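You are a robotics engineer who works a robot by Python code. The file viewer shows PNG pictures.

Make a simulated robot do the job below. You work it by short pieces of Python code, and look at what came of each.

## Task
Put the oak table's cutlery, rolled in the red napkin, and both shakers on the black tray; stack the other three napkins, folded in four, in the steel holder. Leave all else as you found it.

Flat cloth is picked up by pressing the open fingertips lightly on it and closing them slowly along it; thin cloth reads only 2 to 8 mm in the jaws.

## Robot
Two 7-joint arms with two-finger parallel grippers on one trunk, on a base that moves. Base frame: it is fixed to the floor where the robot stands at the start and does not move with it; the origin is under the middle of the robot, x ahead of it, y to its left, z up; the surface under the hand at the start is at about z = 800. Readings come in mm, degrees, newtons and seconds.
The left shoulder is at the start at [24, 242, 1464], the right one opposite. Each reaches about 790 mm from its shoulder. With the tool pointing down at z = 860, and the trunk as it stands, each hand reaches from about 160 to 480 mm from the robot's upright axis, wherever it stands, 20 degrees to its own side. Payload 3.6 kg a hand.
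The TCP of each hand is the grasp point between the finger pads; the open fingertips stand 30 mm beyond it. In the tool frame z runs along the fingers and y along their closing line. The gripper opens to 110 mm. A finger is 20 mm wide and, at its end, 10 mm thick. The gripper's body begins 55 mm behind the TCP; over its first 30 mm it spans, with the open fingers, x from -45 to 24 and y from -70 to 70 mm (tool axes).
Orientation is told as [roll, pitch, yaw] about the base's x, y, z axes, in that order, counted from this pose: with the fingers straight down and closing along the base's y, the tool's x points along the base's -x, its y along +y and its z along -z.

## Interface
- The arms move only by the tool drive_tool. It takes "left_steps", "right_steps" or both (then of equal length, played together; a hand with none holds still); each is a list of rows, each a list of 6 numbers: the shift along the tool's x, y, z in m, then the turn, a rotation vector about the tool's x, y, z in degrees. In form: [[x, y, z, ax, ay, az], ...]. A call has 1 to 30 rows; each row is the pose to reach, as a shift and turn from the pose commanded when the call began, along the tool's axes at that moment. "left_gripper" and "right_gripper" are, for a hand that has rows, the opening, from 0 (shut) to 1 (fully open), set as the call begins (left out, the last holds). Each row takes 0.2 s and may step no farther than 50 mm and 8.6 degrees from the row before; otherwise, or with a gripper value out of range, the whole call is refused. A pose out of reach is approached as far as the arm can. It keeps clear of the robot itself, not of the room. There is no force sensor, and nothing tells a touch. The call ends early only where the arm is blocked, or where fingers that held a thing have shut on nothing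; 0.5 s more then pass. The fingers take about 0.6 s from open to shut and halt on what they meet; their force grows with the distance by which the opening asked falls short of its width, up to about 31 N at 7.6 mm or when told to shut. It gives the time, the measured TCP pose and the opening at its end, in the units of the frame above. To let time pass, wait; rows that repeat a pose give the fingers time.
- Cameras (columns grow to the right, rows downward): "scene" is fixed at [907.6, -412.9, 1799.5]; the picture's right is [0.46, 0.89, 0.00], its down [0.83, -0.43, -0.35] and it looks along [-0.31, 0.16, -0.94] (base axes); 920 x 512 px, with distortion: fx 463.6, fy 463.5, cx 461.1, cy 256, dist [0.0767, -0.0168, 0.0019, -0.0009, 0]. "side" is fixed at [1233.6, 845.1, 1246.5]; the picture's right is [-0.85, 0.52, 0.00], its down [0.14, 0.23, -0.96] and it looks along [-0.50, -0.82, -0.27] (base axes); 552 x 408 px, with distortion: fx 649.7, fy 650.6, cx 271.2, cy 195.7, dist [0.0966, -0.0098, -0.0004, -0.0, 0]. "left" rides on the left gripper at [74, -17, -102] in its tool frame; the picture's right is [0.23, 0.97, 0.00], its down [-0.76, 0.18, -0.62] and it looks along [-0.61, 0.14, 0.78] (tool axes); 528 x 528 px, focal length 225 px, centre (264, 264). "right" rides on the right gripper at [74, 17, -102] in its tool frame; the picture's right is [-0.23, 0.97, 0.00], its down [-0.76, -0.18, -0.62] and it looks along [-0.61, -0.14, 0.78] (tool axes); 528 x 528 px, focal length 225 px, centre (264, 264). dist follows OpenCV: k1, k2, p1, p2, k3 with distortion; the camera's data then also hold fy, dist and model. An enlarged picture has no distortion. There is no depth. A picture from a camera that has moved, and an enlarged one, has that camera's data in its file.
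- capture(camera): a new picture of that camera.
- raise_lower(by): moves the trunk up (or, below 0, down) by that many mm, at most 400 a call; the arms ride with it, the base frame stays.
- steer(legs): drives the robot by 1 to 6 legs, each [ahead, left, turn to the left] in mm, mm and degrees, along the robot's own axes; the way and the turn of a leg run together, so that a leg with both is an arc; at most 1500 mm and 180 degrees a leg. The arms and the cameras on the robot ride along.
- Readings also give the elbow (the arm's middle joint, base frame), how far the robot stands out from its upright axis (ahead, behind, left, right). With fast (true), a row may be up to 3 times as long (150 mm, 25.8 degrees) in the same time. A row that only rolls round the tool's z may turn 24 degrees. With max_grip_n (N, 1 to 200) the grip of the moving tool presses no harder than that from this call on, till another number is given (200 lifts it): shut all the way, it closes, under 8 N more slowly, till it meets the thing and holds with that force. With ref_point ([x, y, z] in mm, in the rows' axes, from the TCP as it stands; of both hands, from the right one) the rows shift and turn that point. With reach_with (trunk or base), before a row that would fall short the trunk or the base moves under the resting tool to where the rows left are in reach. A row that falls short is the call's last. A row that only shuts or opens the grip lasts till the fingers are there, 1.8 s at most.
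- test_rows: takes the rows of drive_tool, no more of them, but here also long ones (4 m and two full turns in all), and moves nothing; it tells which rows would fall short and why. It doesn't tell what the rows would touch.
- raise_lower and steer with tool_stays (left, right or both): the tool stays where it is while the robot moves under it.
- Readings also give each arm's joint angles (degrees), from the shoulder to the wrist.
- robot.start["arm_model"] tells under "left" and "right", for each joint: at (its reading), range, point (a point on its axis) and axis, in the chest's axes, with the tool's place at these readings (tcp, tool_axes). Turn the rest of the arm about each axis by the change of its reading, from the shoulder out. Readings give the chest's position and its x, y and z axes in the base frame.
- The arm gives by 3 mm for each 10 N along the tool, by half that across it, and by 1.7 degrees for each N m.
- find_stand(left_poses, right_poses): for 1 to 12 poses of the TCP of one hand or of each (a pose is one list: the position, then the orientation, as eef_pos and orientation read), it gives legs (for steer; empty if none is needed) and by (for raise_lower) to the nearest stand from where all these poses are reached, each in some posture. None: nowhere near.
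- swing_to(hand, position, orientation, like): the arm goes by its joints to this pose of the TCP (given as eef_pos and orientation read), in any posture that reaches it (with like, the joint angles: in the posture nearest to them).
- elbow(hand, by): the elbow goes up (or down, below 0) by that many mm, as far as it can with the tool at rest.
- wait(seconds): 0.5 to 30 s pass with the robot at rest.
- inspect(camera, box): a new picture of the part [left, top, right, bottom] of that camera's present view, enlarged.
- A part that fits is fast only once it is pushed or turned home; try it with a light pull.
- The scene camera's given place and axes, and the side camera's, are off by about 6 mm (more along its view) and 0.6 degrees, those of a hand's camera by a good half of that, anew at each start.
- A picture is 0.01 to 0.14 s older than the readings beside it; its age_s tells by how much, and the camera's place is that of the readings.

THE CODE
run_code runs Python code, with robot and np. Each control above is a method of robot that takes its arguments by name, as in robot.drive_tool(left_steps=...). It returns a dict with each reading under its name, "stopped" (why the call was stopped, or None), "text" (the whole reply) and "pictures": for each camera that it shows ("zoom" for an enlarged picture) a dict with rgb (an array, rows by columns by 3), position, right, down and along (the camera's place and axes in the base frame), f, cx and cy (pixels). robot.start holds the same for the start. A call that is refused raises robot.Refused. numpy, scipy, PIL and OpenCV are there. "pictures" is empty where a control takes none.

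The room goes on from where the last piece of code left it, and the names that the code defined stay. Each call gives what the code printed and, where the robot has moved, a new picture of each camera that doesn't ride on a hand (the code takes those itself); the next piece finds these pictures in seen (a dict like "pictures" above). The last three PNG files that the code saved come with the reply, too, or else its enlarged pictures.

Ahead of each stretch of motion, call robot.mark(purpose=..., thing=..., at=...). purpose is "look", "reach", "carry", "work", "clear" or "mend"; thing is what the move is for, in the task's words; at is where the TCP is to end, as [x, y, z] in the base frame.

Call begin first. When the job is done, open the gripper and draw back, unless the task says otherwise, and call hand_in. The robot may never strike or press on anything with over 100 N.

Request:
begin()

```text
The code runs in /workdir/runs/start0.
time: 0.0
left_eef_pos: [344.1, 66.0, 977.0]
left_orientation: [0.3, -0.1, 0.3]
left_opening: 109.9
left_joint angles: [11.4, 0.9, -35.2, 88.5, 47.3, -119.5, 76.3]
left_elbow: [105.8, 230.0, 1162.2]
right_eef_pos: [382.6, -288.0, 977.8]
right_orientation: [-0.1, -0.2, 0.4]
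right_opening: 109.9
right_joint angles: [9.7, -6.0, 15.0, 89.7, 131.3, 119.3, 124.1]
right_elbow: [101.0, -217.2, 1162.2]
trunk travel left (down, up): [-578.0, 186.0]
robot x, y, heading: [-3.1, -2.7, -0.2]
stands out: [440.0, 280.0, 310.0, 360.0]
chest position: [4.1, -0.2, 1464.2]
chest axes: [[0.9999, 0.0, -0.0103], [0.0, 1.0, 0.0001], [0.0103, -0.0001, 0.9999]]
at 0 s; pictures: scene, side
```

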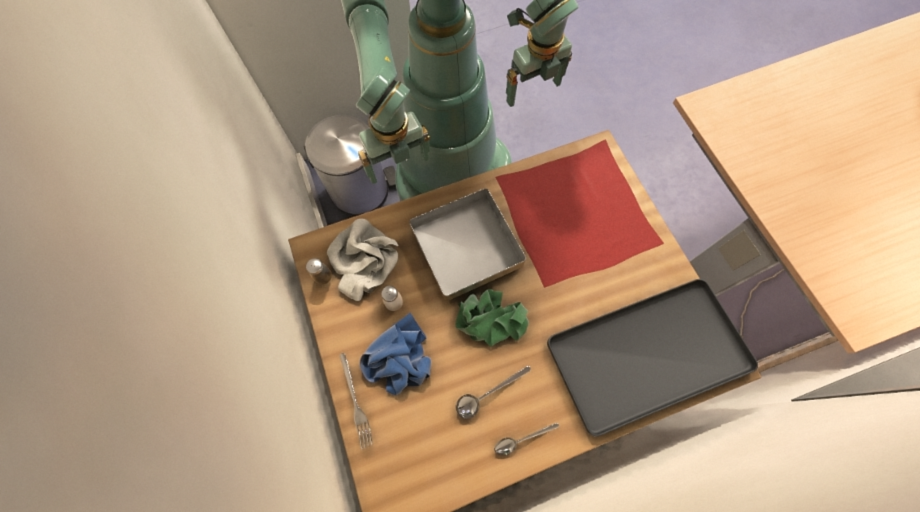

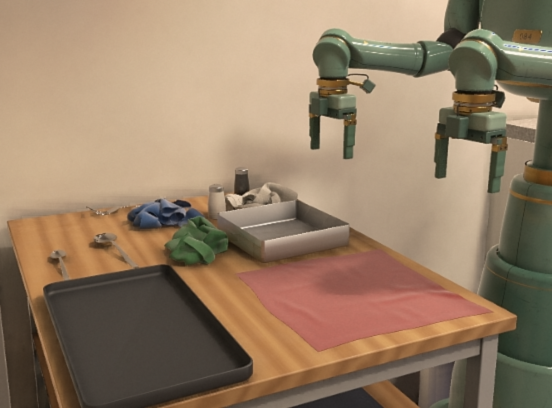

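```python
import numpy as np, cv2
from PIL import Image
print(robot.start.keys())
print(robot.start['text'])
print(robot.start['arm_model'])
for k,v in robot.start['pictures'].items():
    print(k,{a:b for a,b in v.items() if a!='rgb'})
r=robot.inspect(camera='scene',box=[270,110,790,512])
print(r['text'])
print({a:b for a,b in r['pictures']['zoom'].items() if a!='rgb'}, r['pictures']['zoom']['rgb'].shape)
```

```text
dict_keys(['stopped', 'text', 'time', 'left_eef_pos', 'left_orientation', 'left_opening', 'left_joint angles', 'left_elbow', 'right_eef_pos', 'right_orientation', 'right_opening', 'right_joint angles', 'right_elbow', 'trunk travel left (down, up)', 'robot x, y, heading', 'stands out', 'chest position', 'chest axes', 'pictures', 'arm_model'])
time: 0.0
left_eef_pos: [344.1, 66.0, 977.0]
left_orientation: [0.3, -0.1, 0.3]
left_opening: 109.9
left_joint angles: [11.4, 0.9, -35.2, 88.5, 47.3, -119.5, 76.3]
left_elbow: [105.8, 230.0, 1162.2]
right_eef_pos: [382.6, -288.0, 977.8]
right_orientation: [-0.1, -0.2, 0.4]
right_opening: 109.9
right_joint angles: [9.7, -6.0, 15.0, 89.7, 131.3, 119.3, 124.1]
right_elbow: [101.0, -217.2, 1162.2]
trunk travel left (down, up): [-578.0, 186.0]
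robot x, y, heading: [-3.1, -2.7, -0.2]
stands out: [440.0, 280.0, 310.0, 360.0]
chest position: [4.1, -0.2, 1464.2]
chest axes: [[0.9999, 0.0, -0.0103], [0.0, 1.0, 0.0001], [0.0103, -0.0001, 0.9999]]
{'left': {'at': [11.41, 0.93, -35.22, 88.45, 47.32, -119.49, 76.33], 'range': [[-66.0, 170.0], [-23.0, 147.0], [-147.0, 147.0], [2.0, 144.0], [-164.0, 164.0], [-164.0, 164.0], [-172.0, 172.0]], 'point': [[19.6, 173.8, 0.2], [19.6, 241.8, 0.2], [38.1, 243.3, -91.5], [104.8, 230.0, -301.1], [184.3, 177.8, -318.1], [342.5, 65.0, -293.4], [343.2, 65.3, -348.4]], 'axis': [[0.0, -1.0, 0.0001], [0.9802, 0.0, 0.198], [-0.198, -0.0161, 0.9801], [-0.5627, -0.8168, -0.1271], [-0.8077, 0.576, -0.1262], [-0.8465, -0.2116, 0.4885], [-0.0125, -0.0051, 0.9999]], 'slides': [False, False, False, False, False, False, False], 'tcp': [344.9, 66.0, -483.4], 'tool_axes': [[-0.9999, -0.0053, -0.0126], [-0.0054, 1.0, 0.005], [0.0125, 0.0051, -0.9999]]}, 'right': {'at': [9.73, -5.99, 14.97, 89.7, 131.25, 119.34, 124.13], 'range': [[-66.0, 170.0], [-23.0, 147.0], [-147.0, 147.0], [2.0, 144.0], [-164.0, 164.0], [-164.0, 164.0], [-172.0, 172.0]], 'point': [[19.6, -173.6, 0.3], [19.6, -241.6, 0.3], [35.3, -231.9, -91.5], [100.0, -216.6, -301.6], [193.0, -237.1, -318.0], [380.5, -287.3, -292.2], [381.3, -287.5, -347.2]], 'axis': [[0.0, -1.0, 0.0001], [-0.9856, 0.0, -0.1692], [0.1683, 0.1043, -0.9802], [-0.2375, -0.9608, -0.143], [0.9575, -0.2564, 0.1319], [0.7209, 0.4891, -0.491], [0.0146, -0.0026, -0.9999]], 'slides': [False, False, False, False, False, False, False], 'tcp': [383.3, -287.8, -482.2], 'tool_axes': [[-0.9999, -0.0064, -0.0146], [-0.0064, 1.0, -0.0027], [0.0146, -0.0026, -0.9999]]}}
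scene {'position': array([ 907.6, -412.9, 1799.5]), 'right': array([0.4558, 0.8901, 0.    ]), 'down': array([ 0.8344, -0.4273, -0.3481]), 'along': array([-0.3098,  0.1587, -0.9375]), 'f': 463.6, 'cx': 461.1, 'cy': 256.0, 'fy': 463.5, 'dist': array([ 0.0767, -0.0168,  0.0019, -0.0009,  0.    ]), 'model': 'radial', 'age_s': 0.037}
right {'position': array([ 308. , -270.1, 1078.4]), 'right': array([ 0.2206,  0.9754, -0.0017]), 'down': array([ 0.7592, -0.1706,  0.6281]), 'along': array([ 0.6123, -0.1399, -0.7781]), 'f': 225.3, 'cx': 264.0, 'cy': 264.0, 'age_s': 0.049}
left {'position': array([ 270.2,   47.5, 1078.4]), 'right': array([-0.2327,  0.9725,  0.0035]), 'down': array([0.7582, 0.1792, 0.627 ]), 'along': array([ 0.6091,  0.1486, -0.7791]), 'f': 225.3, 'cx': 264.0, 'cy': 264.0, 'age_s': 0.042}
side {'position': array([1233.6,  845.1, 1246.5]), 'right': array([-0.8515,  0.5244,  0.    ]), 'down': array([ 0.1418,  0.2303, -0.9627]), 'along': array([-0.5048, -0.8198, -0.2704]), 'f': 649.7, 'cx': 271.2, 'cy': 195.7, 'fy': 650.6, 'dist': array([ 0.0966, -0.0098, -0.0004, -0.    ,  0.    ]), 'model': 'radial', 'age_s': 0.044}
1.29 times; it has an f, cx and cy of its own
{'position': array([ 907.6, -412.9, 1799.5]), 'right': array([0.4558, 0.8901, 0.    ]), 'down': array([ 0.8344, -0.4273, -0.3481]), 'along': array([-0.3098,  0.1587, -0.9375]), 'f': 600.1, 'cx': 375.5, 'cy': 187.7, 'age_s': 0.037} (511, 920, 3)
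at 0 s; pictures: 002_zoom.png
```

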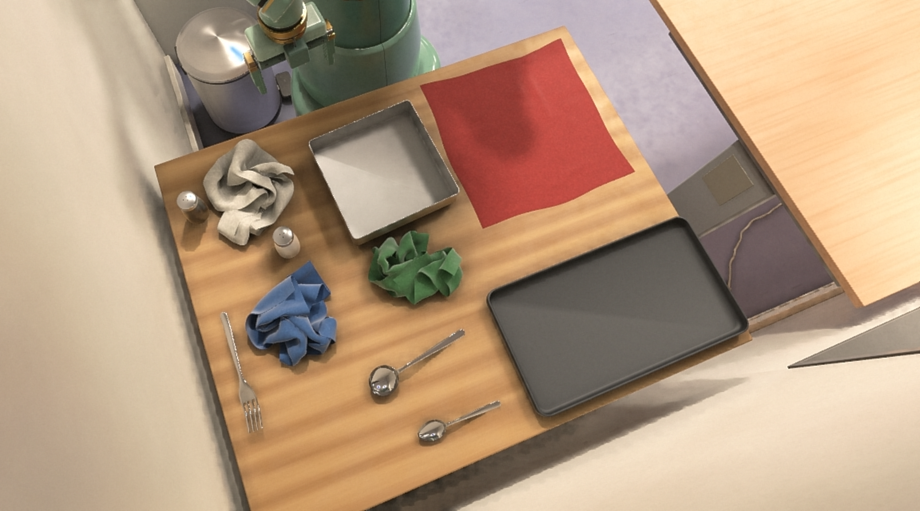

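```python
from scipy.spatial.transform import Rotation as Rot
def proj(cam,P):
    P=np.asarray(P,float); d=P-cam['position']
    x=d@cam['right']; y=d@cam['down']; z=d@cam['along']
    x=x/z; y=y/z
    if 'dist' in cam and cam['dist'] is not None:
        k1,k2,p1,p2,k3=cam['dist']; r2=x*x+y*y
        s=1+k1*r2+k2*r2**2+k3*r2**3
        x,y=x*s+2*p1*x*y+p2*(r2+2*x*x), y*s+p1*(r2+2*y*y)+2*p2*x*y
    return np.stack([cam['f']*x+cam['cx'],cam.get('fy',cam['f'])*y+cam['cy']],-1)
def ray(cam,u,v):
    K=np.array([[cam['f'],0,cam['cx']],[0,cam.get('fy',cam['f']),cam['cy']],[0,0,1.]])
    if 'dist' in cam: x,y=cv2.undistortPoints(np.array([[[u,v]]],float),K,np.array(cam['dist'],float))[0,0]
    else: x,y=(u-cam['cx'])/cam['f'],(v-cam['cy'])/cam['f']
    d=cam['right']*x+cam['down']*y+cam['along']
    return d/np.linalg.norm(d)
def onz(cam,u,v,z=800):
    d=ray(cam,u,v); t=(z-cam['position'][2])/d[2]
    return cam['position']+t*d
def tri(obs):
    A=np.zeros((3,3)); b=np.zeros(3)
    for cam,u,v in obs:
        d=ray(cam,u,v); M=np.eye(3)-np.outer(d,d); A+=M; b+=M@cam['position']
    p=np.linalg.solve(A,b)
    return p,[float(np.linalg.norm(np.cross(p-c['position'],ray(c,u,v)))) for c,u,v in obs]
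def ortho(cam,xr,yr,z=800,s=1.0,grid=50,name=None):
    # picture: up = +x, left = +y
    xs=np.arange(xr[1],xr[0],-1/s); ys=np.arange(yr[1],yr[0],-1/s)
    X,Y=np.meshgrid(xs,ys,indexing='ij')
    P=np.stack([X,Y,np.full_like(X,z)],-1)
    uv=proj(cam,P).astype(np.float32)
    im=cv2.remap(np.ascontiguousarray(cam['rgb']),uv[...,0],uv[...,1],cv2.INTER_CUBIC)
    im[((P-cam['position'])@cam['along'])<1]=0
    if grid:
        ov=im.copy()
        for x in range(int(np.ceil(xr[0]/grid))*grid,int(xr[1])+1,grid):
            r=int(round((xr[1]-x)*s)); cv2.line(ov,(0,r),(im.shape[1],r),(255,255,255),1)
        for y in range(int(np.ceil(yr[0]/grid))*grid,int(yr[1])+1,grid):
            c=int(round((yr[1]-y)*s)); cv2.line(ov,(c,0),(c,im.shape[0]),(255,255,255),1)
        im=cv2.addWeighted(im,0.75,ov,0.25,0)
        for x in range(int(np.ceil(xr[0]/grid))*grid,int(xr[1])+1,grid):
            r=int(round((xr[1]-x)*s)); cv2.putText(im,str(x),(2,r-2),0,0.4,(0,255,255),1)
        for y in range(int(np.ceil(yr[0]/grid))*grid,int(yr[1])+1,grid):
            c=int(round((yr[1]-y)*s)); cv2.putText(im,str(y),(c+2,12),0,0.4,(0,255,255),1)
    if name: Image.fromarray(im).save(name)
    return im
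def zoom(cam,box):
    return robot.inspect(camera=cam,box=[int(b) for b in box])['pictures']['zoom']
def cap(cam):
    return robot.capture(camera=cam)['pictures'][cam]
def save(p,name,scale=1):
    im=p['rgb'] if isinstance(p,dict) else p
    if scale!=1: im=cv2.resize(im,None,fx=scale,fy=scale,interpolation=cv2.INTER_CUBIC)
    Image.fromarray(im).save(name)
Z0=r['pictures']['zoom']
ortho(Z0,(200,1000),(-650,350),s=1.2,name='o.png')
L0=cap('left');R0=cap('right')
save(L0,'l.png',1.6);save(R0,'r.png',1.6)
```

```text
at 0 s; pictures: o.png, l.png, r.png
```

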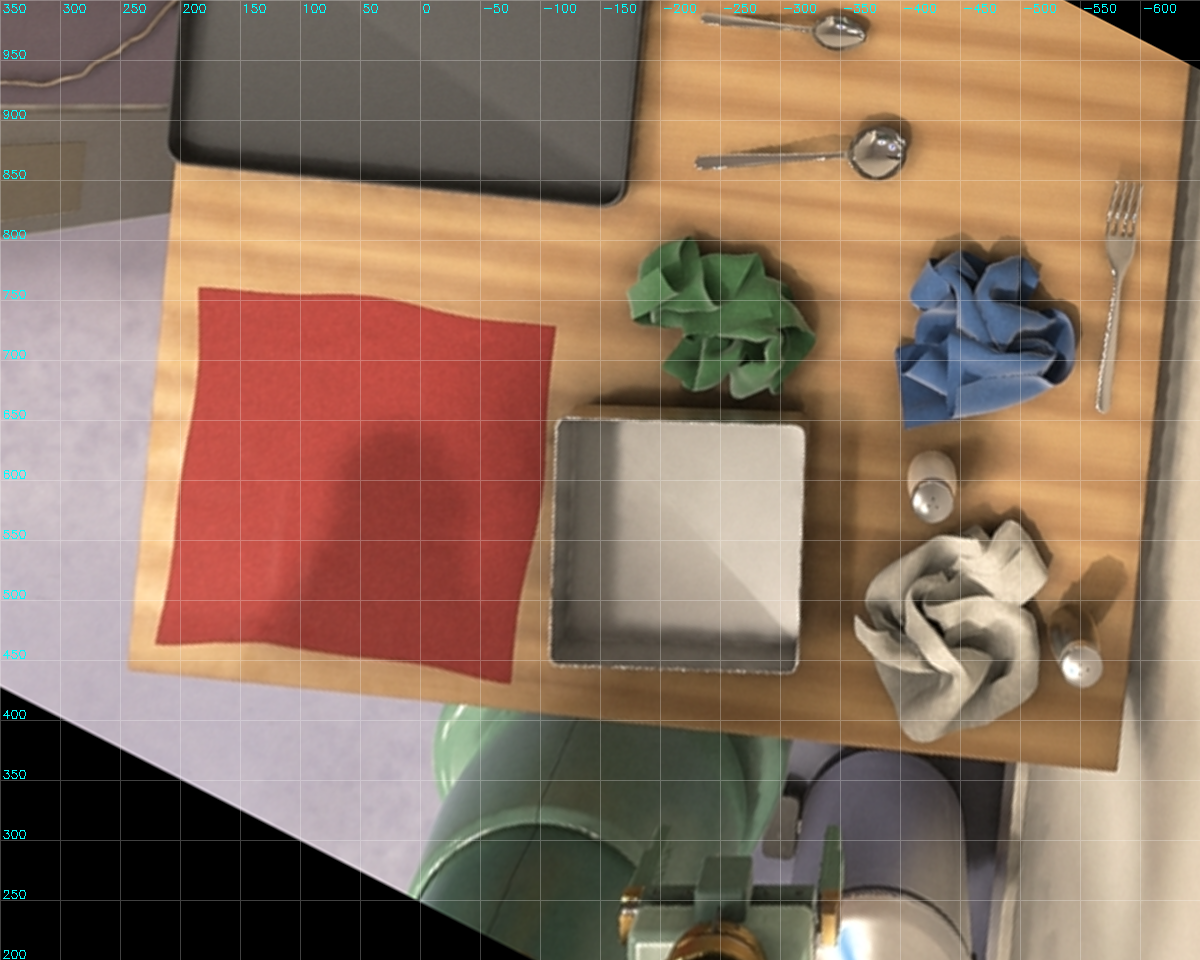

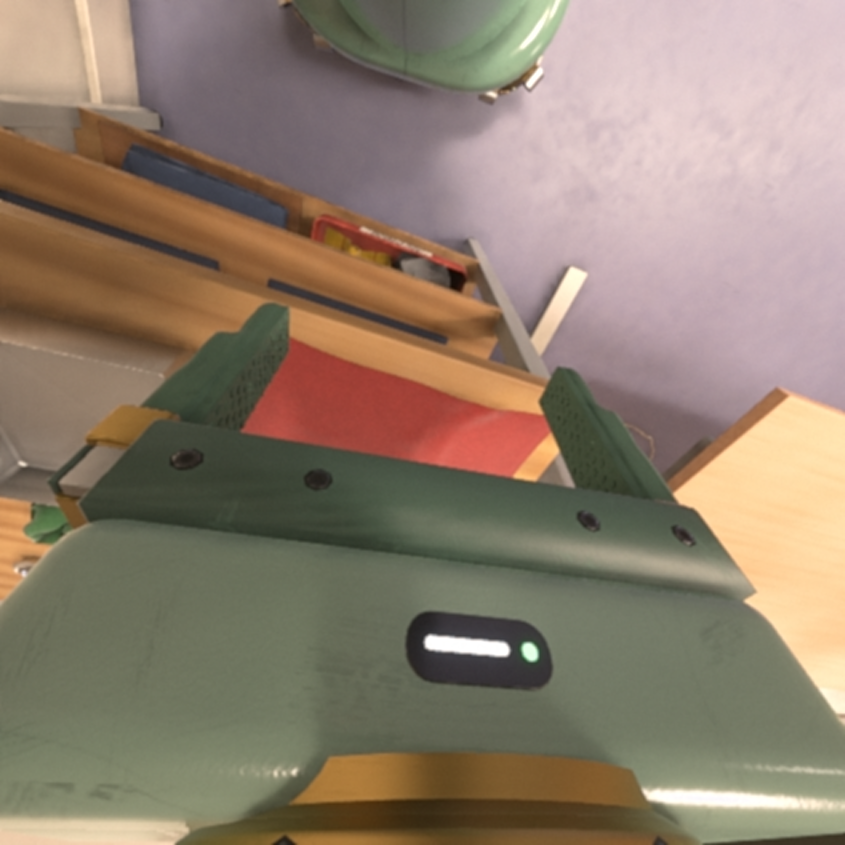

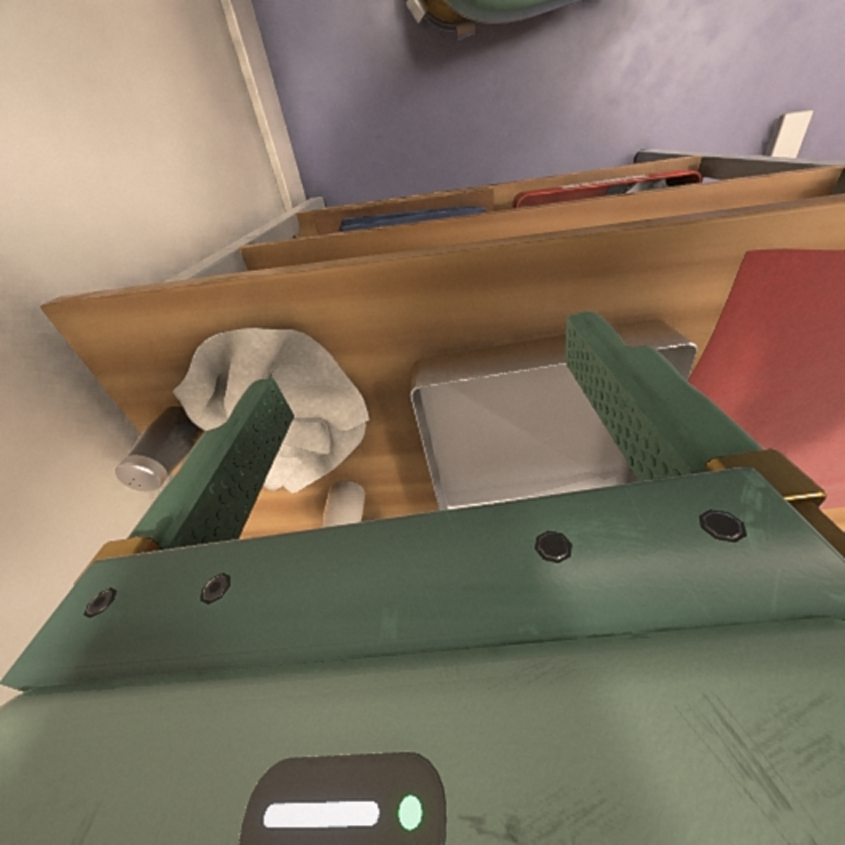

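```python
S1=zoom('side',[0,150,276,330]); S2=zoom('side',[200,200,552,408]);
Zb=zoom('scene',[270,190,570,512])
save(S1,'s1.png',2);save(S2,'s2.png',2);save(Zb,'zb.png',1.5)
print(S1['rgb'].shape,S2['rgb'].shape,Zb['rgb'].shape)
```

```text
(411, 552, 3) (411, 552, 3) (511, 920, 3)
at 0 s; pictures: s1.png, s2.png, zb.png
```

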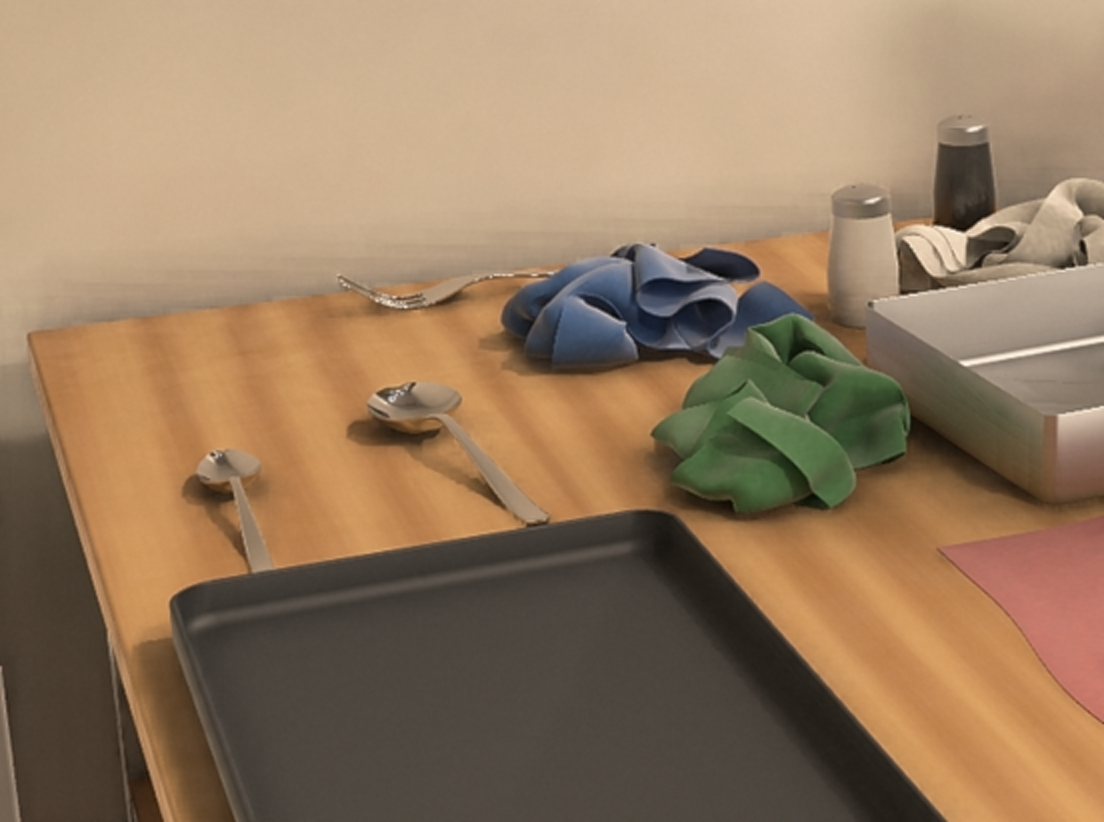

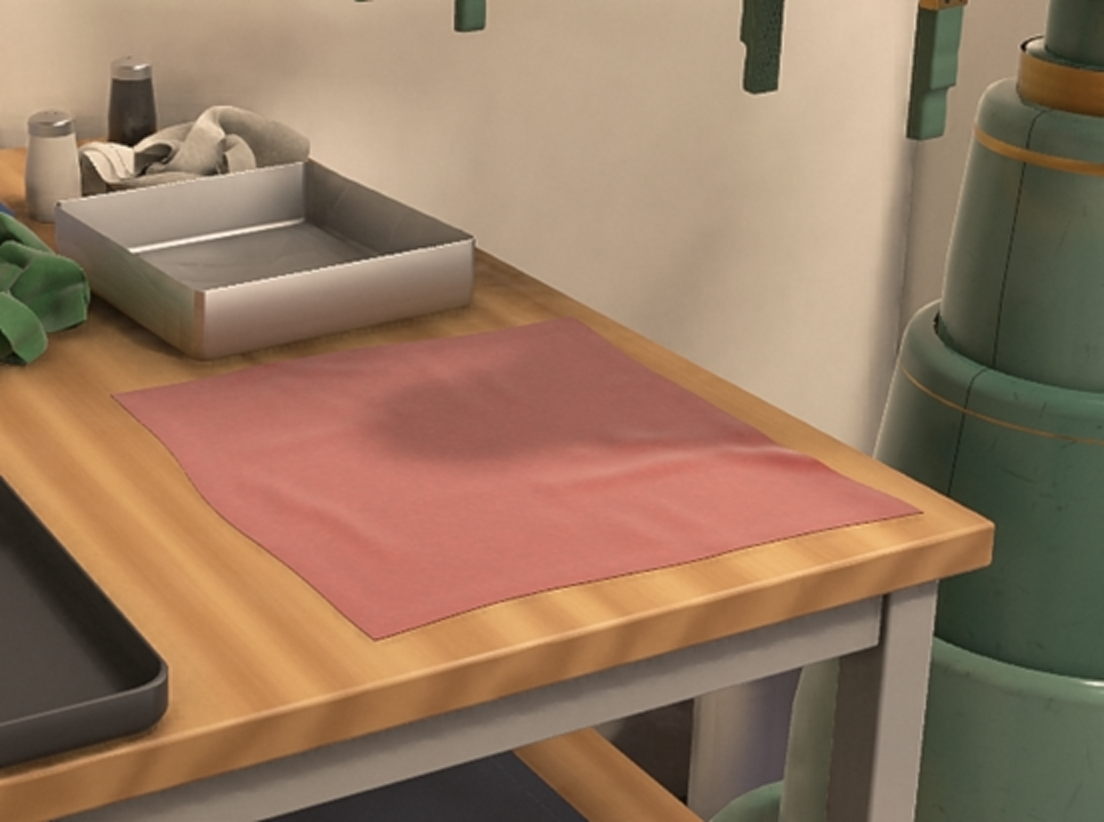

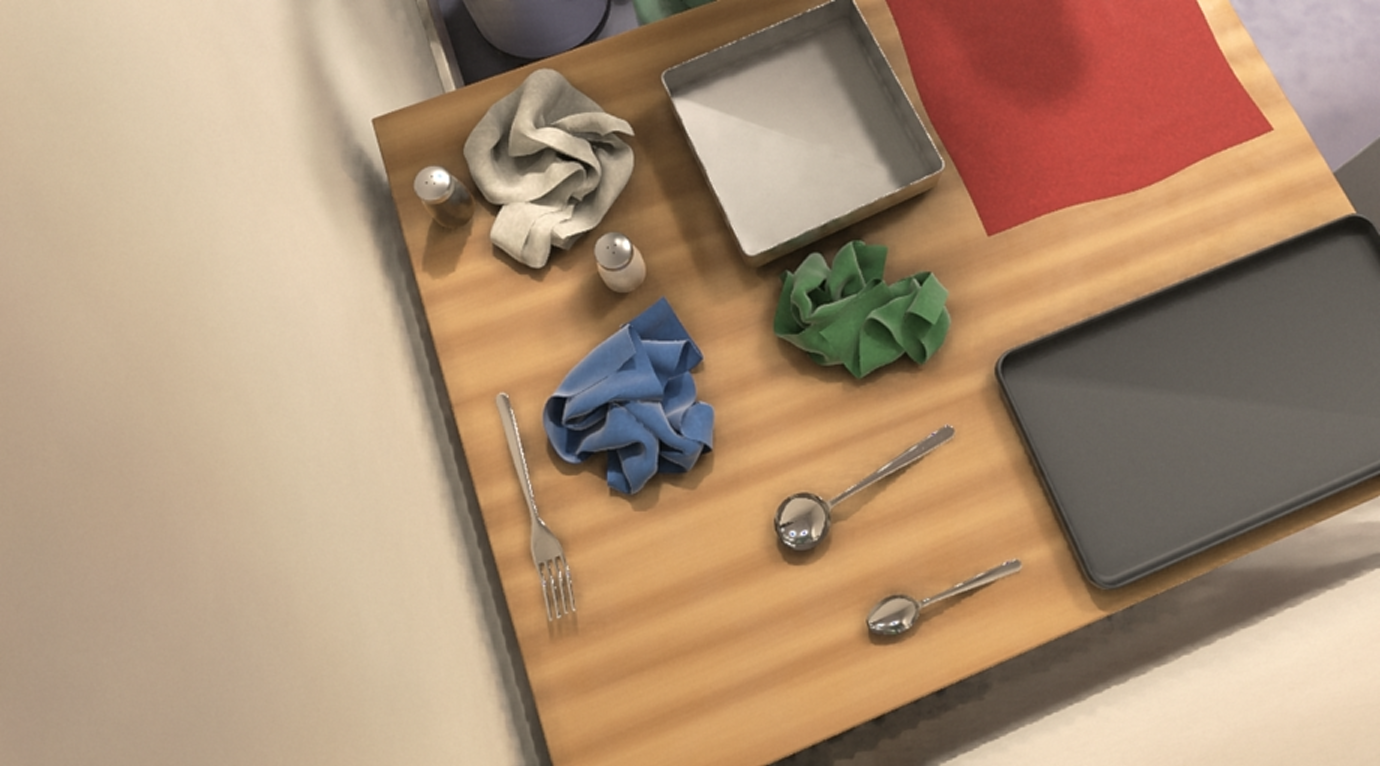

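```python
pairs={'red FR':((483,228),(110,395)),'red NR':((420,85),(570,317)),'red NL':((560,39),(923,513)),'red FL':((634,172),(375,640)),'tableNL':((566,26),(995,524))}
for k,(a,b) in pairs.items():
    print(k,tri([(Z0,*a),(S2,b[0]/2,b[1]/2)]), onz(Z0,*a).round(), onz(S2,b[0]/2,b[1]/2).round())
pairs={'salt top':((615,246),(861,190)),'pepper top':((433,181),(962,121)),'holder FR':((752,258),(870,305)),'holder FL':((943,168),(1050,416)),'fork tip':((563,617),(340,280)),'spoon handle':((953,431),(540,519)),'spoonbowl':((802,522),(414,400))}
for k,(a,b) in pairs.items():
    print(k,tri([(Zb,a[0]/1.5,a[1]/1.5),(S1,b[0]/2,b[1]/2)]))
Zf=zoom('scene',[250,100,800,512])
im=ortho(Zf,(300,1150),(-700,350),s=1.1,name='o.png')
```

```text
red FR (array([ 725.34776116, -109.84549675,  797.79522787]), [2.9918459071753283, 2.9918459071751413]) [ 729. -112.  800.] [ 724. -106.  800.]
red NR (array([424.6068376 , -69.94894777, 796.95353706]), [4.780523629651831, 4.780523629651793]) [431. -74. 800.] [422. -67. 800.]
red NL (array([456.46286398, 228.62768456, 793.45594616]), [6.665811865312615, 6.665811865312955]) [466. 219. 800.] [457. 235. 800.]
red FL (array([757.39100052, 188.47997369, 794.57438716]), [4.162096928164641, 4.162096928164597]) [762. 183. 800.] [758. 196. 800.]
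tableNL (array([436.6666738 , 255.81925445, 793.76778199]), [6.489517975597044, 6.489517975596978]) [446. 246. 800.] [437. 262. 800.]
salt top (array([ 601.72364146, -421.45670991,  873.43707774]), [2.9284005911225166, 2.9284005911223803])
pepper top (array([ 474.07501753, -538.4524465 ,  872.64463211]), [4.056407869758443, 4.056407869758411])
holder FR (array([ 653.40659784, -317.799469  ,  841.9175706 ]), [5.9917452755751075, 5.991745275574939])
holder FL (array([ 658.33896172, -126.36573653,  841.06512905]), [4.312974274742174, 4.312974274742042])
fork tip (array([ 847.9714905 , -586.41070585,  818.74955625]), [3.877908869602008, 3.8779088696020074])
spoon handle (array([ 863.81513409, -228.83169758,  800.30714697]), [3.40921350053416, 3.4092135005341007])
spoonbowl (array([ 871.51508087, -380.90971614,  813.10313838]), [3.201663900778056, 3.2016639007781467])
at 0 s; pictures: o.png
```

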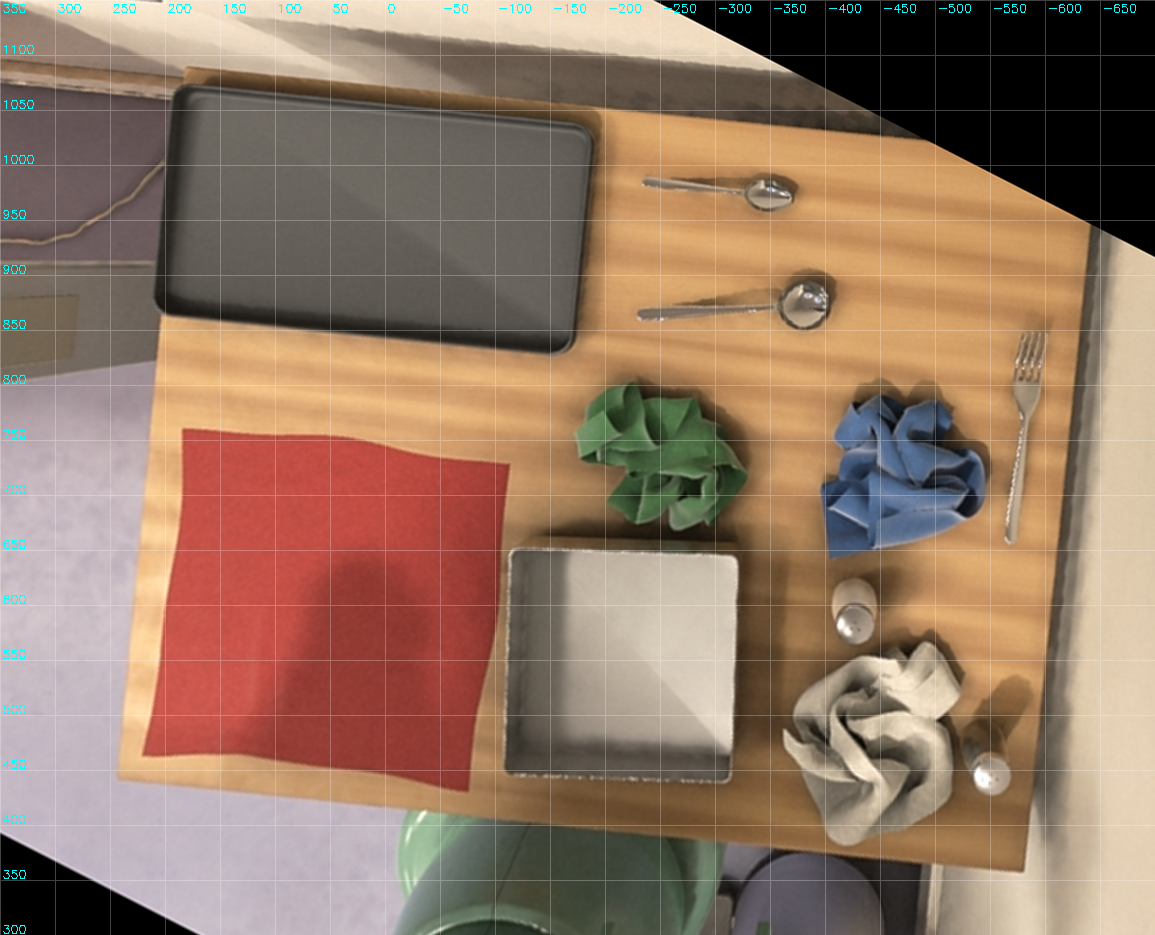

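```python
def fs(**k):
    try:
        r=robot.find_stand(**k); return r['text']
    except Exception as e: return repr(e)
print(fs(right_poses=[[980,-280,830,0,0,90]]))
print(fs(right_poses=[[980,-280,830,0,-30,0]]))
print(fs(right_poses=[[980,-280,830,0,-45,0]]))
print(fs(right_poses=[[866,-290,830,0,0,90]]))
print(fs(right_poses=[[720,-570,830,0,0,0]]))
print(fs(left_poses=[[900,80,840,0,0,90]],right_poses=[[900,-60,840,0,0,90]]))
print(fs(left_poses=[[740,170,830,0,0,0],[470,200,830,0,0,0]],right_poses=[[720,-100,830,0,0,0],[440,-60,830,0,0,0]]))
A=zoom('scene',[230,0,620,260]); save(A,'a.png',1.5)
B=zoom('side',[350,0,552,408]); save(B,'b.png',2)
C=zoom('scene',[620,0,920,512]); save(C,'c.png',1.5)
```

```text
legs: None
by: None
legs: [[150.0, -75.0, 0.0], [0.0, 0.0, 30.0]]
by: -400.0
legs: [[150.0, -75.0, 0.0], [0.0, 0.0, 30.0]]
by: -400.0
legs: [[150.0, -75.0, 0.0], [0.0, 0.0, 30.0]]
by: -400.0
legs: [[150.0, -75.0, 0.0], [0.0, 0.0, 15.0]]
by: -400.0
legs: None
by: None
legs: [[75.0, 0.0, 0.0]]
by: -500.0
at 0 s; pictures: scene, side, a.png, b.png, c.png
```

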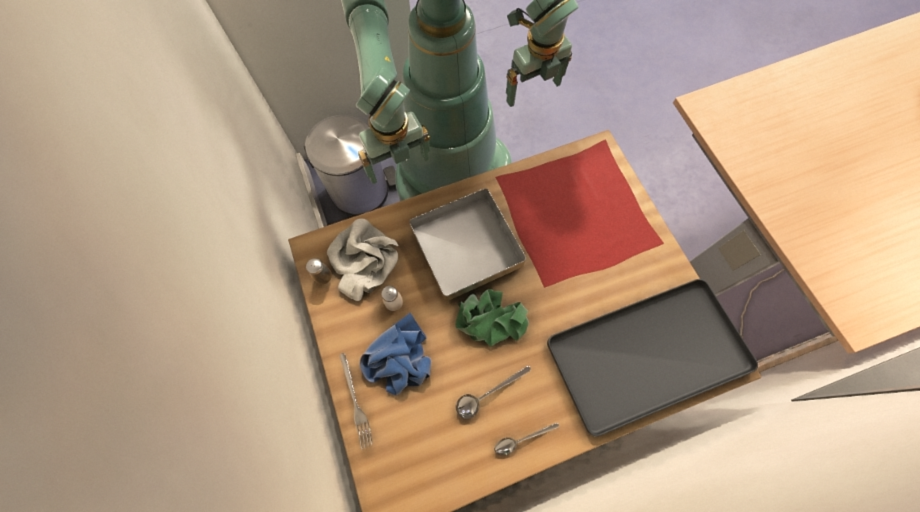

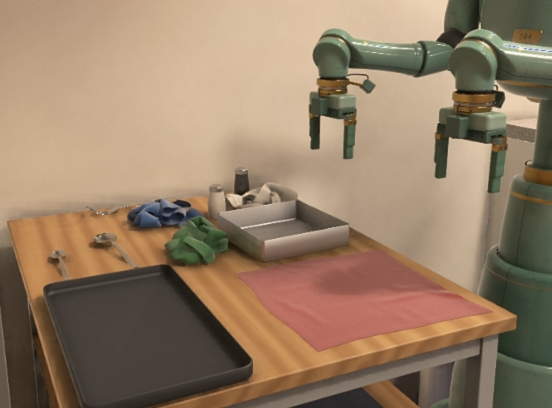

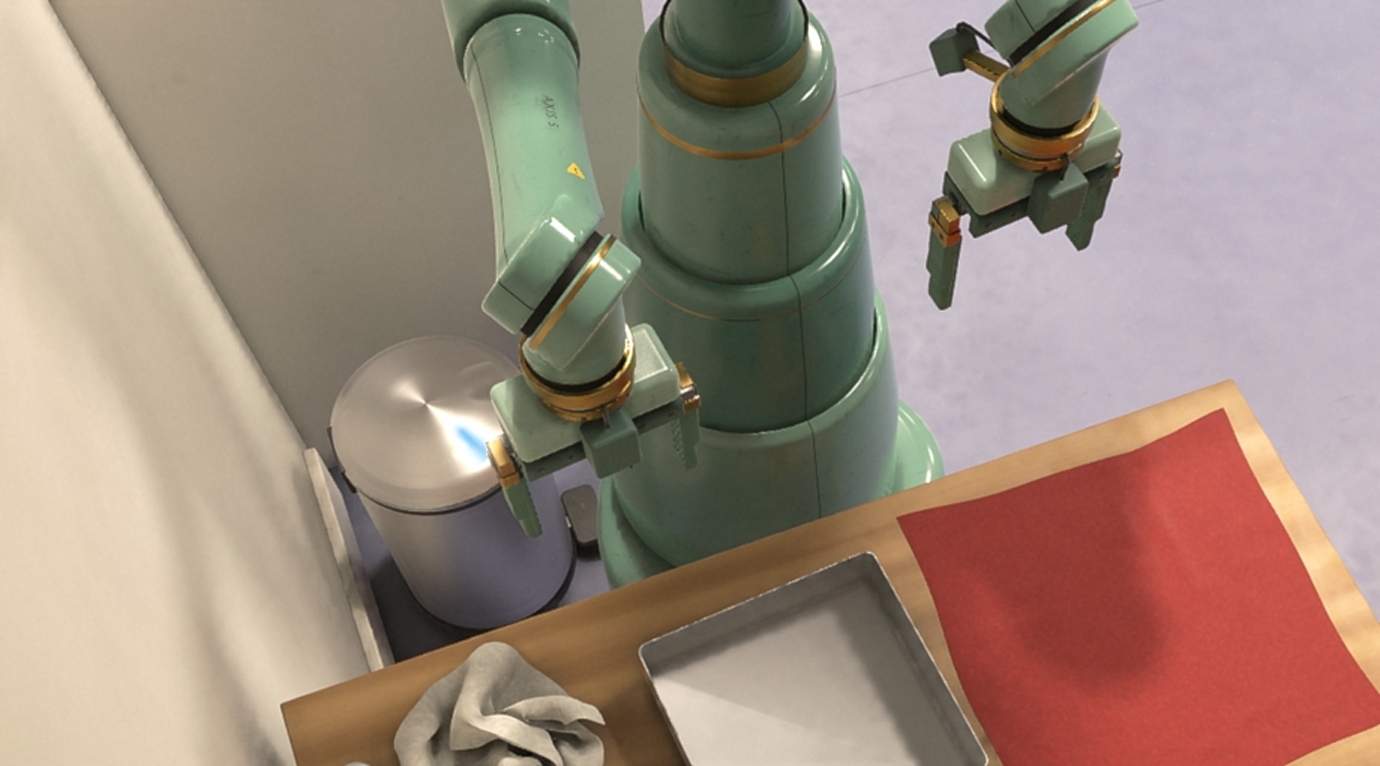

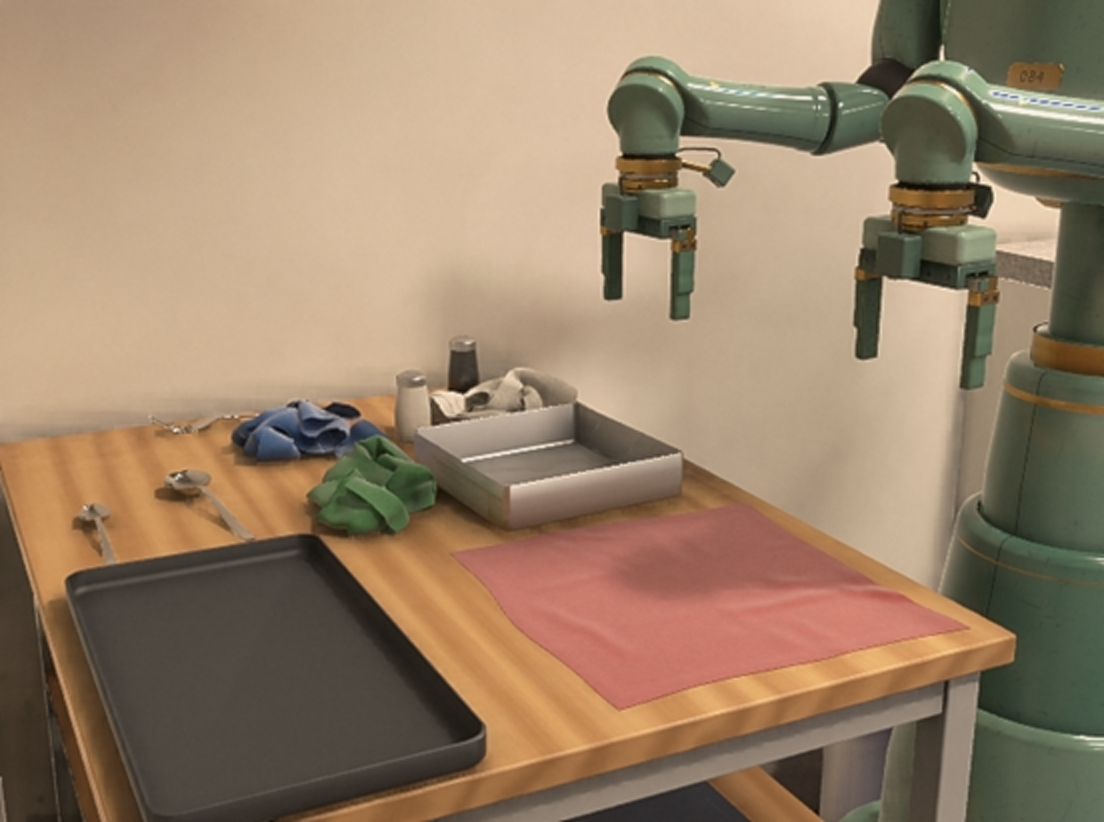

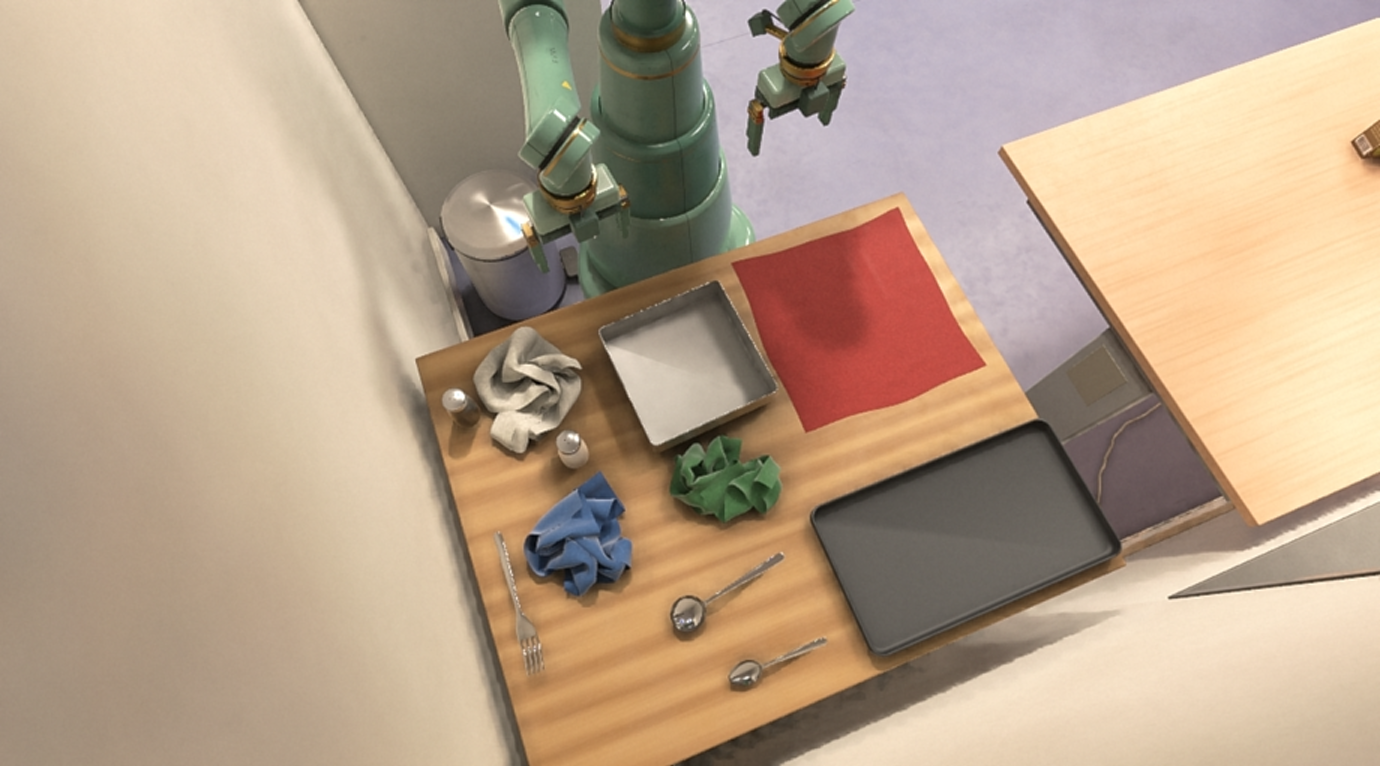

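```python
for nm,cam,pts in [('L',L0,[(290,5),(350,60),(400,80),(470,92),(520,75),(560,25),(488,97),(535,78),(322,42),(160,120),(470,240)]),('R',R0,[(470,22),(520,20),(580,3),(465,32),(415,12),(305,205),(240,0),(325,200),(640,152),(292,210),(222,0)])]:
    for p in pts: print(nm,p,onz(cam,p[0]/1.6,p[1]/1.6,0).round(),onz(cam,p[0]/1.6,p[1]/1.6,100).round())
print('bin base',[onz(A,u/1.5,v/1.5,0).round() for u,v in [(470,628),(540,612),(575,555),(420,605)]], 'pedal',[onz(A,u/1.5,v/1.5,20).round() for u,v in [(598,535),(592,487)]])
print('skirt',[onz(A,u/1.5,v/1.5,0).round() for u,v in [(395,665),(360,560)]],[onz(A,u/1.5,v/1.5,80).round() for u,v in [(370,668),(303,453)]])
print('table corners',[onz(Zf,*proj(Zf,np.array(p)),797).round() for p in [(443,243,800),(358,-580,800)]])
ortho(L0,(-100,700),(-500,500),z=0,s=1,name='l.png');ortho(R0,(-100,700),(-800,200),z=0,s=1,name='r.png')
AM=robot.start['arm_model']
def ori2R(o):
    return Rot.from_euler('xyz',o,degrees=True).as_matrix()@np.diag([-1.,1,-1])
def R2ori(R):
    return Rot.from_matrix(R@np.diag([-1.,1,-1])).as_euler('xyz',degrees=True)
def fk_chest(hand,q,pts=False):
    m=AM[hand]; R=np.eye(3); t=np.zeros(3); P=[];Ax=[]
    for i in range(7):
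        a=np.array(m['axis'][i]);a=a/np.linalg.norm(a); p=np.array(m['point'][i])
        P.append(R@p+t);Ax.append(R@a)
        Ri=Rot.from_rotvec(a*np.radians(q[i]-m['at'][i])).as_matrix()
        t=R@(p-Ri@p)+t; R=R@Ri
    tcp=R@np.array(m['tcp'])+t; Rt=R@np.array(m['tool_axes']).T
    if pts: return tcp,Rt,np.array(P),np.array(Ax)
    return tcp,Rt
print(fk_chest('left',AM['left']['at']),ori2R(robot.start['left_orientation']))
```

```text
L (290, 5) [ 139. -250.    0.] [ 151. -223.  100.]
L (350, 60) [ 189. -126.    0.] [ 196. -110.  100.]
L (400, 80) [194. -17.   0.] [201. -11. 100.]
L (470, 92) [177. 137.   0.] [186. 129. 100.]
L (520, 75) [126. 234.   0.] [140. 217. 100.]
L (560, 25) [ 39. 284.   0.] [ 60. 262. 100.]
L (488, 97) [176. 179.   0.] [185. 167. 100.]
L (535, 78) [123. 268.   0.] [137. 247. 100.]
L (322, 42) [ 176. -185.    0.] [ 185. -164.  100.]
L (160, 120) [ 388. -538.    0.] [ 377. -483.  100.]
L (470, 240) [462. 231.   0.] [444. 214. 100.]
R (470, 22) [ 161. -140.    0.] [ 174. -152.  100.]
R (520, 20) [180. -41.   0.] [192. -62. 100.]
R (580, 3) [183.  76.   0.] [195.  44. 100.]
R (465, 32) [ 172. -152.    0.] [ 185. -163.  100.]
R (415, 12) [ 123. -245.    0.] [ 140. -248.  100.]
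R (305, 205) [ 385. -601.    0.] [ 378. -570.  100.]
R (240, 0) [  31. -579.    0.] [  57. -550.  100.]
R (325, 200) [ 386. -546.    0.] [ 379. -521.  100.]
R (640, 152) [460. 227.   0.] [446. 181. 100.]
R (292, 210) [ 388. -639.    0.] [ 381. -605.  100.]
R (222, 0) [  23. -614.    0.] [  49. -582.  100.]
bin base [array([ -69., -432.,    0.]), array([ -47., -333.,    0.]), array([-108., -250.,   -0.]), array([-136., -482.,    0.])] pedal [array([-112., -209.,   20.]), array([-189., -184.,   20.])]
skirt [array([ -64., -548.,    0.]), array([-243., -532.,    0.])] [array([ -32., -574.,   80.]), array([-392., -538.,   80.])]
table corners [array([442., 245., 797.]), array([ 356., -580.,  797.])]
(array([ 344.9,   66. , -483.4]), array([[-0.9999, -0.0054,  0.0125],
       [-0.0053,  1.    ,  0.0051],
       [-0.0126,  0.005 , -0.9999]])) [[-0.99998477 -0.00524503  0.00171787]
 [-0.00523596  0.99997254  0.00524503]
 [-0.00174533  0.00523596 -0.99998477]]
at 0 s; pictures: l.png, r.png
```

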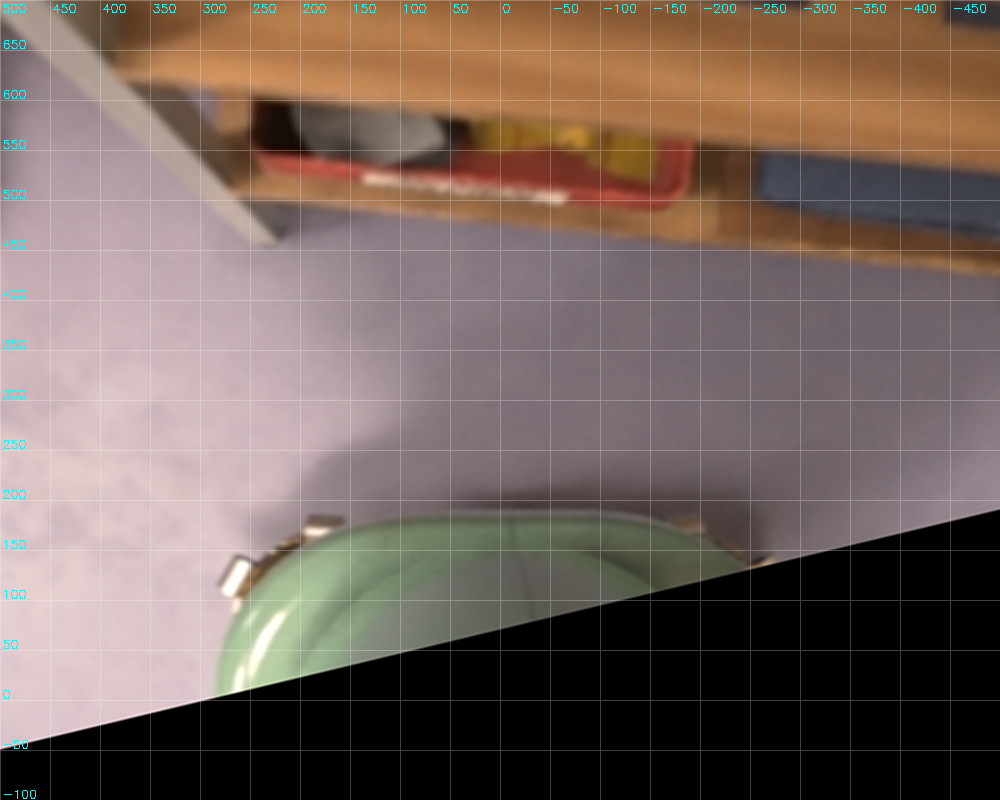

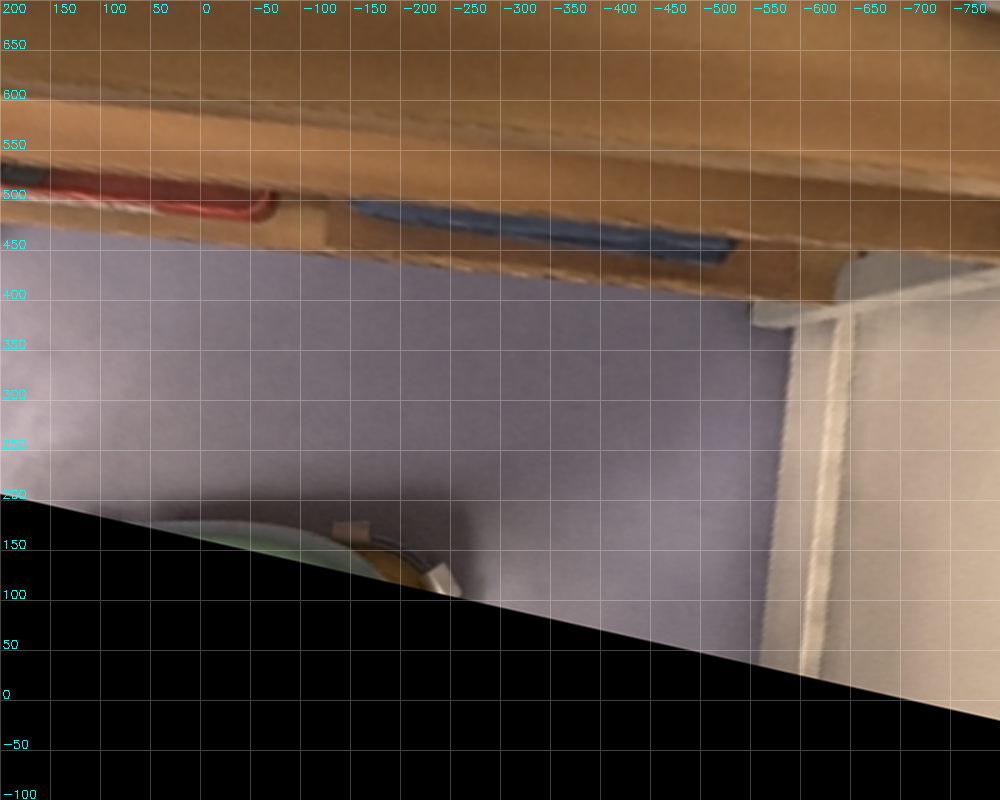

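```python
ortho(A,(-500,400),(-700,500),z=100,s=0.9,name='a.png')
from scipy.optimize import least_squares
for h in ['left','right']:
    q=np.array(AM[h]['at']); 
    for e in [2,10,20,30,45,60,90,120,144]:
        q[3]=e; t,R,P,Ax=fk_chest(h,q,True); print(h,e,np.linalg.norm(P[5]-P[1]).round(),end='; ')
    print(np.linalg.norm(P[3]-P[1]),np.linalg.norm(P[5]-P[3]),np.linalg.norm(P[5]-t))
for p in [[980,-280,830,0,-10,90],[980,-280,830,0,-20,0],[950,-280,830,0,0,90],[920,-280,830,0,0,90],[900,-280,830,0,0,90],[900,0,830,0,0,90],[950,0,830,0,0,90],[1000,0,830,0,0,90]]:
    print(p,fs(right_poses=[p]).replace('\n',' '))
for x in [700,740,780,820,860]:
    print(x,fs(left_poses=[[x,140,830,0,0,0]],right_poses=[[x-28,-140,830,0,0,0]]).replace('\n',' '))
S0=robot.start['pictures']['scene']
print([onz(S0,675,100,z).round() for z in (720,760,800)],[onz(S0,853,351,z).round() for z in (720,760,800)])
```

```text
left 2 601.0; left 10 603.0; left 20 601.0; left 30 595.0; left 45 577.0; left 60 549.0; left 90 466.0; left 120 351.0; left 144 242.0; 313.33683154075584 289.45738891933644 190.01778864095854
right 2 601.0; right 10 603.0; right 20 601.0; right 30 595.0; right 45 577.0; right 60 549.0; right 90 466.0; right 120 351.0; right 144 242.0; 313.4210745945461 289.4254653619823 190.02128828107664
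[980, -280, 830, 0, -10, 90] legs: None by: None
[980, -280, 830, 0, -20, 0] legs: [[150.0, -75.0, 0.0], [0.0, 0.0, 30.0]] by: -400.0
[950, -280, 830, 0, 0, 90] legs: [[150.0, -75.0, 0.0], [0.0, 0.0, 60.0]] by: -400.0
[920, -280, 830, 0, 0, 90] legs: [[150.0, -75.0, 0.0], [0.0, 0.0, 30.0]] by: -400.0
[900, -280, 830, 0, 0, 90] legs: [[150.0, -75.0, 0.0], [0.0, 0.0, 30.0]] by: -400.0
[900, 0, 830, 0, 0, 90] legs: [[150.0, 150.0, 0.0], [0.0, 0.0, 30.0]] by: -500.0
[950, 0, 830, 0, 0, 90] legs: [[150.0, 0.0, 0.0], [0.0, 0.0, 60.0]] by: -500.0
[1000, 0, 830, 0, 0, 90] legs: [[150.0, 0.0, 0.0], [0.0, 0.0, 60.0]] by: -500.0
700 legs: [[75.0, 0.0, 0.0]] by: -500.0
740 legs: [[150.0, 0.0, 0.0]] by: -400.0
780 legs: [[150.0, 0.0, 0.0]] by: -400.0
820 legs: [[150.0, 0.0, 0.0]] by: -400.0
860 legs: None by: None
[array([410., 509., 720.]), array([428., 475., 760.]), array([447., 441., 800.])] [array([1146.,  442.,  720.]), array([1137.,  410.,  760.]), array([1128.,  379.,  800.])]
at 0 s; pictures: scene, side, a.png
```

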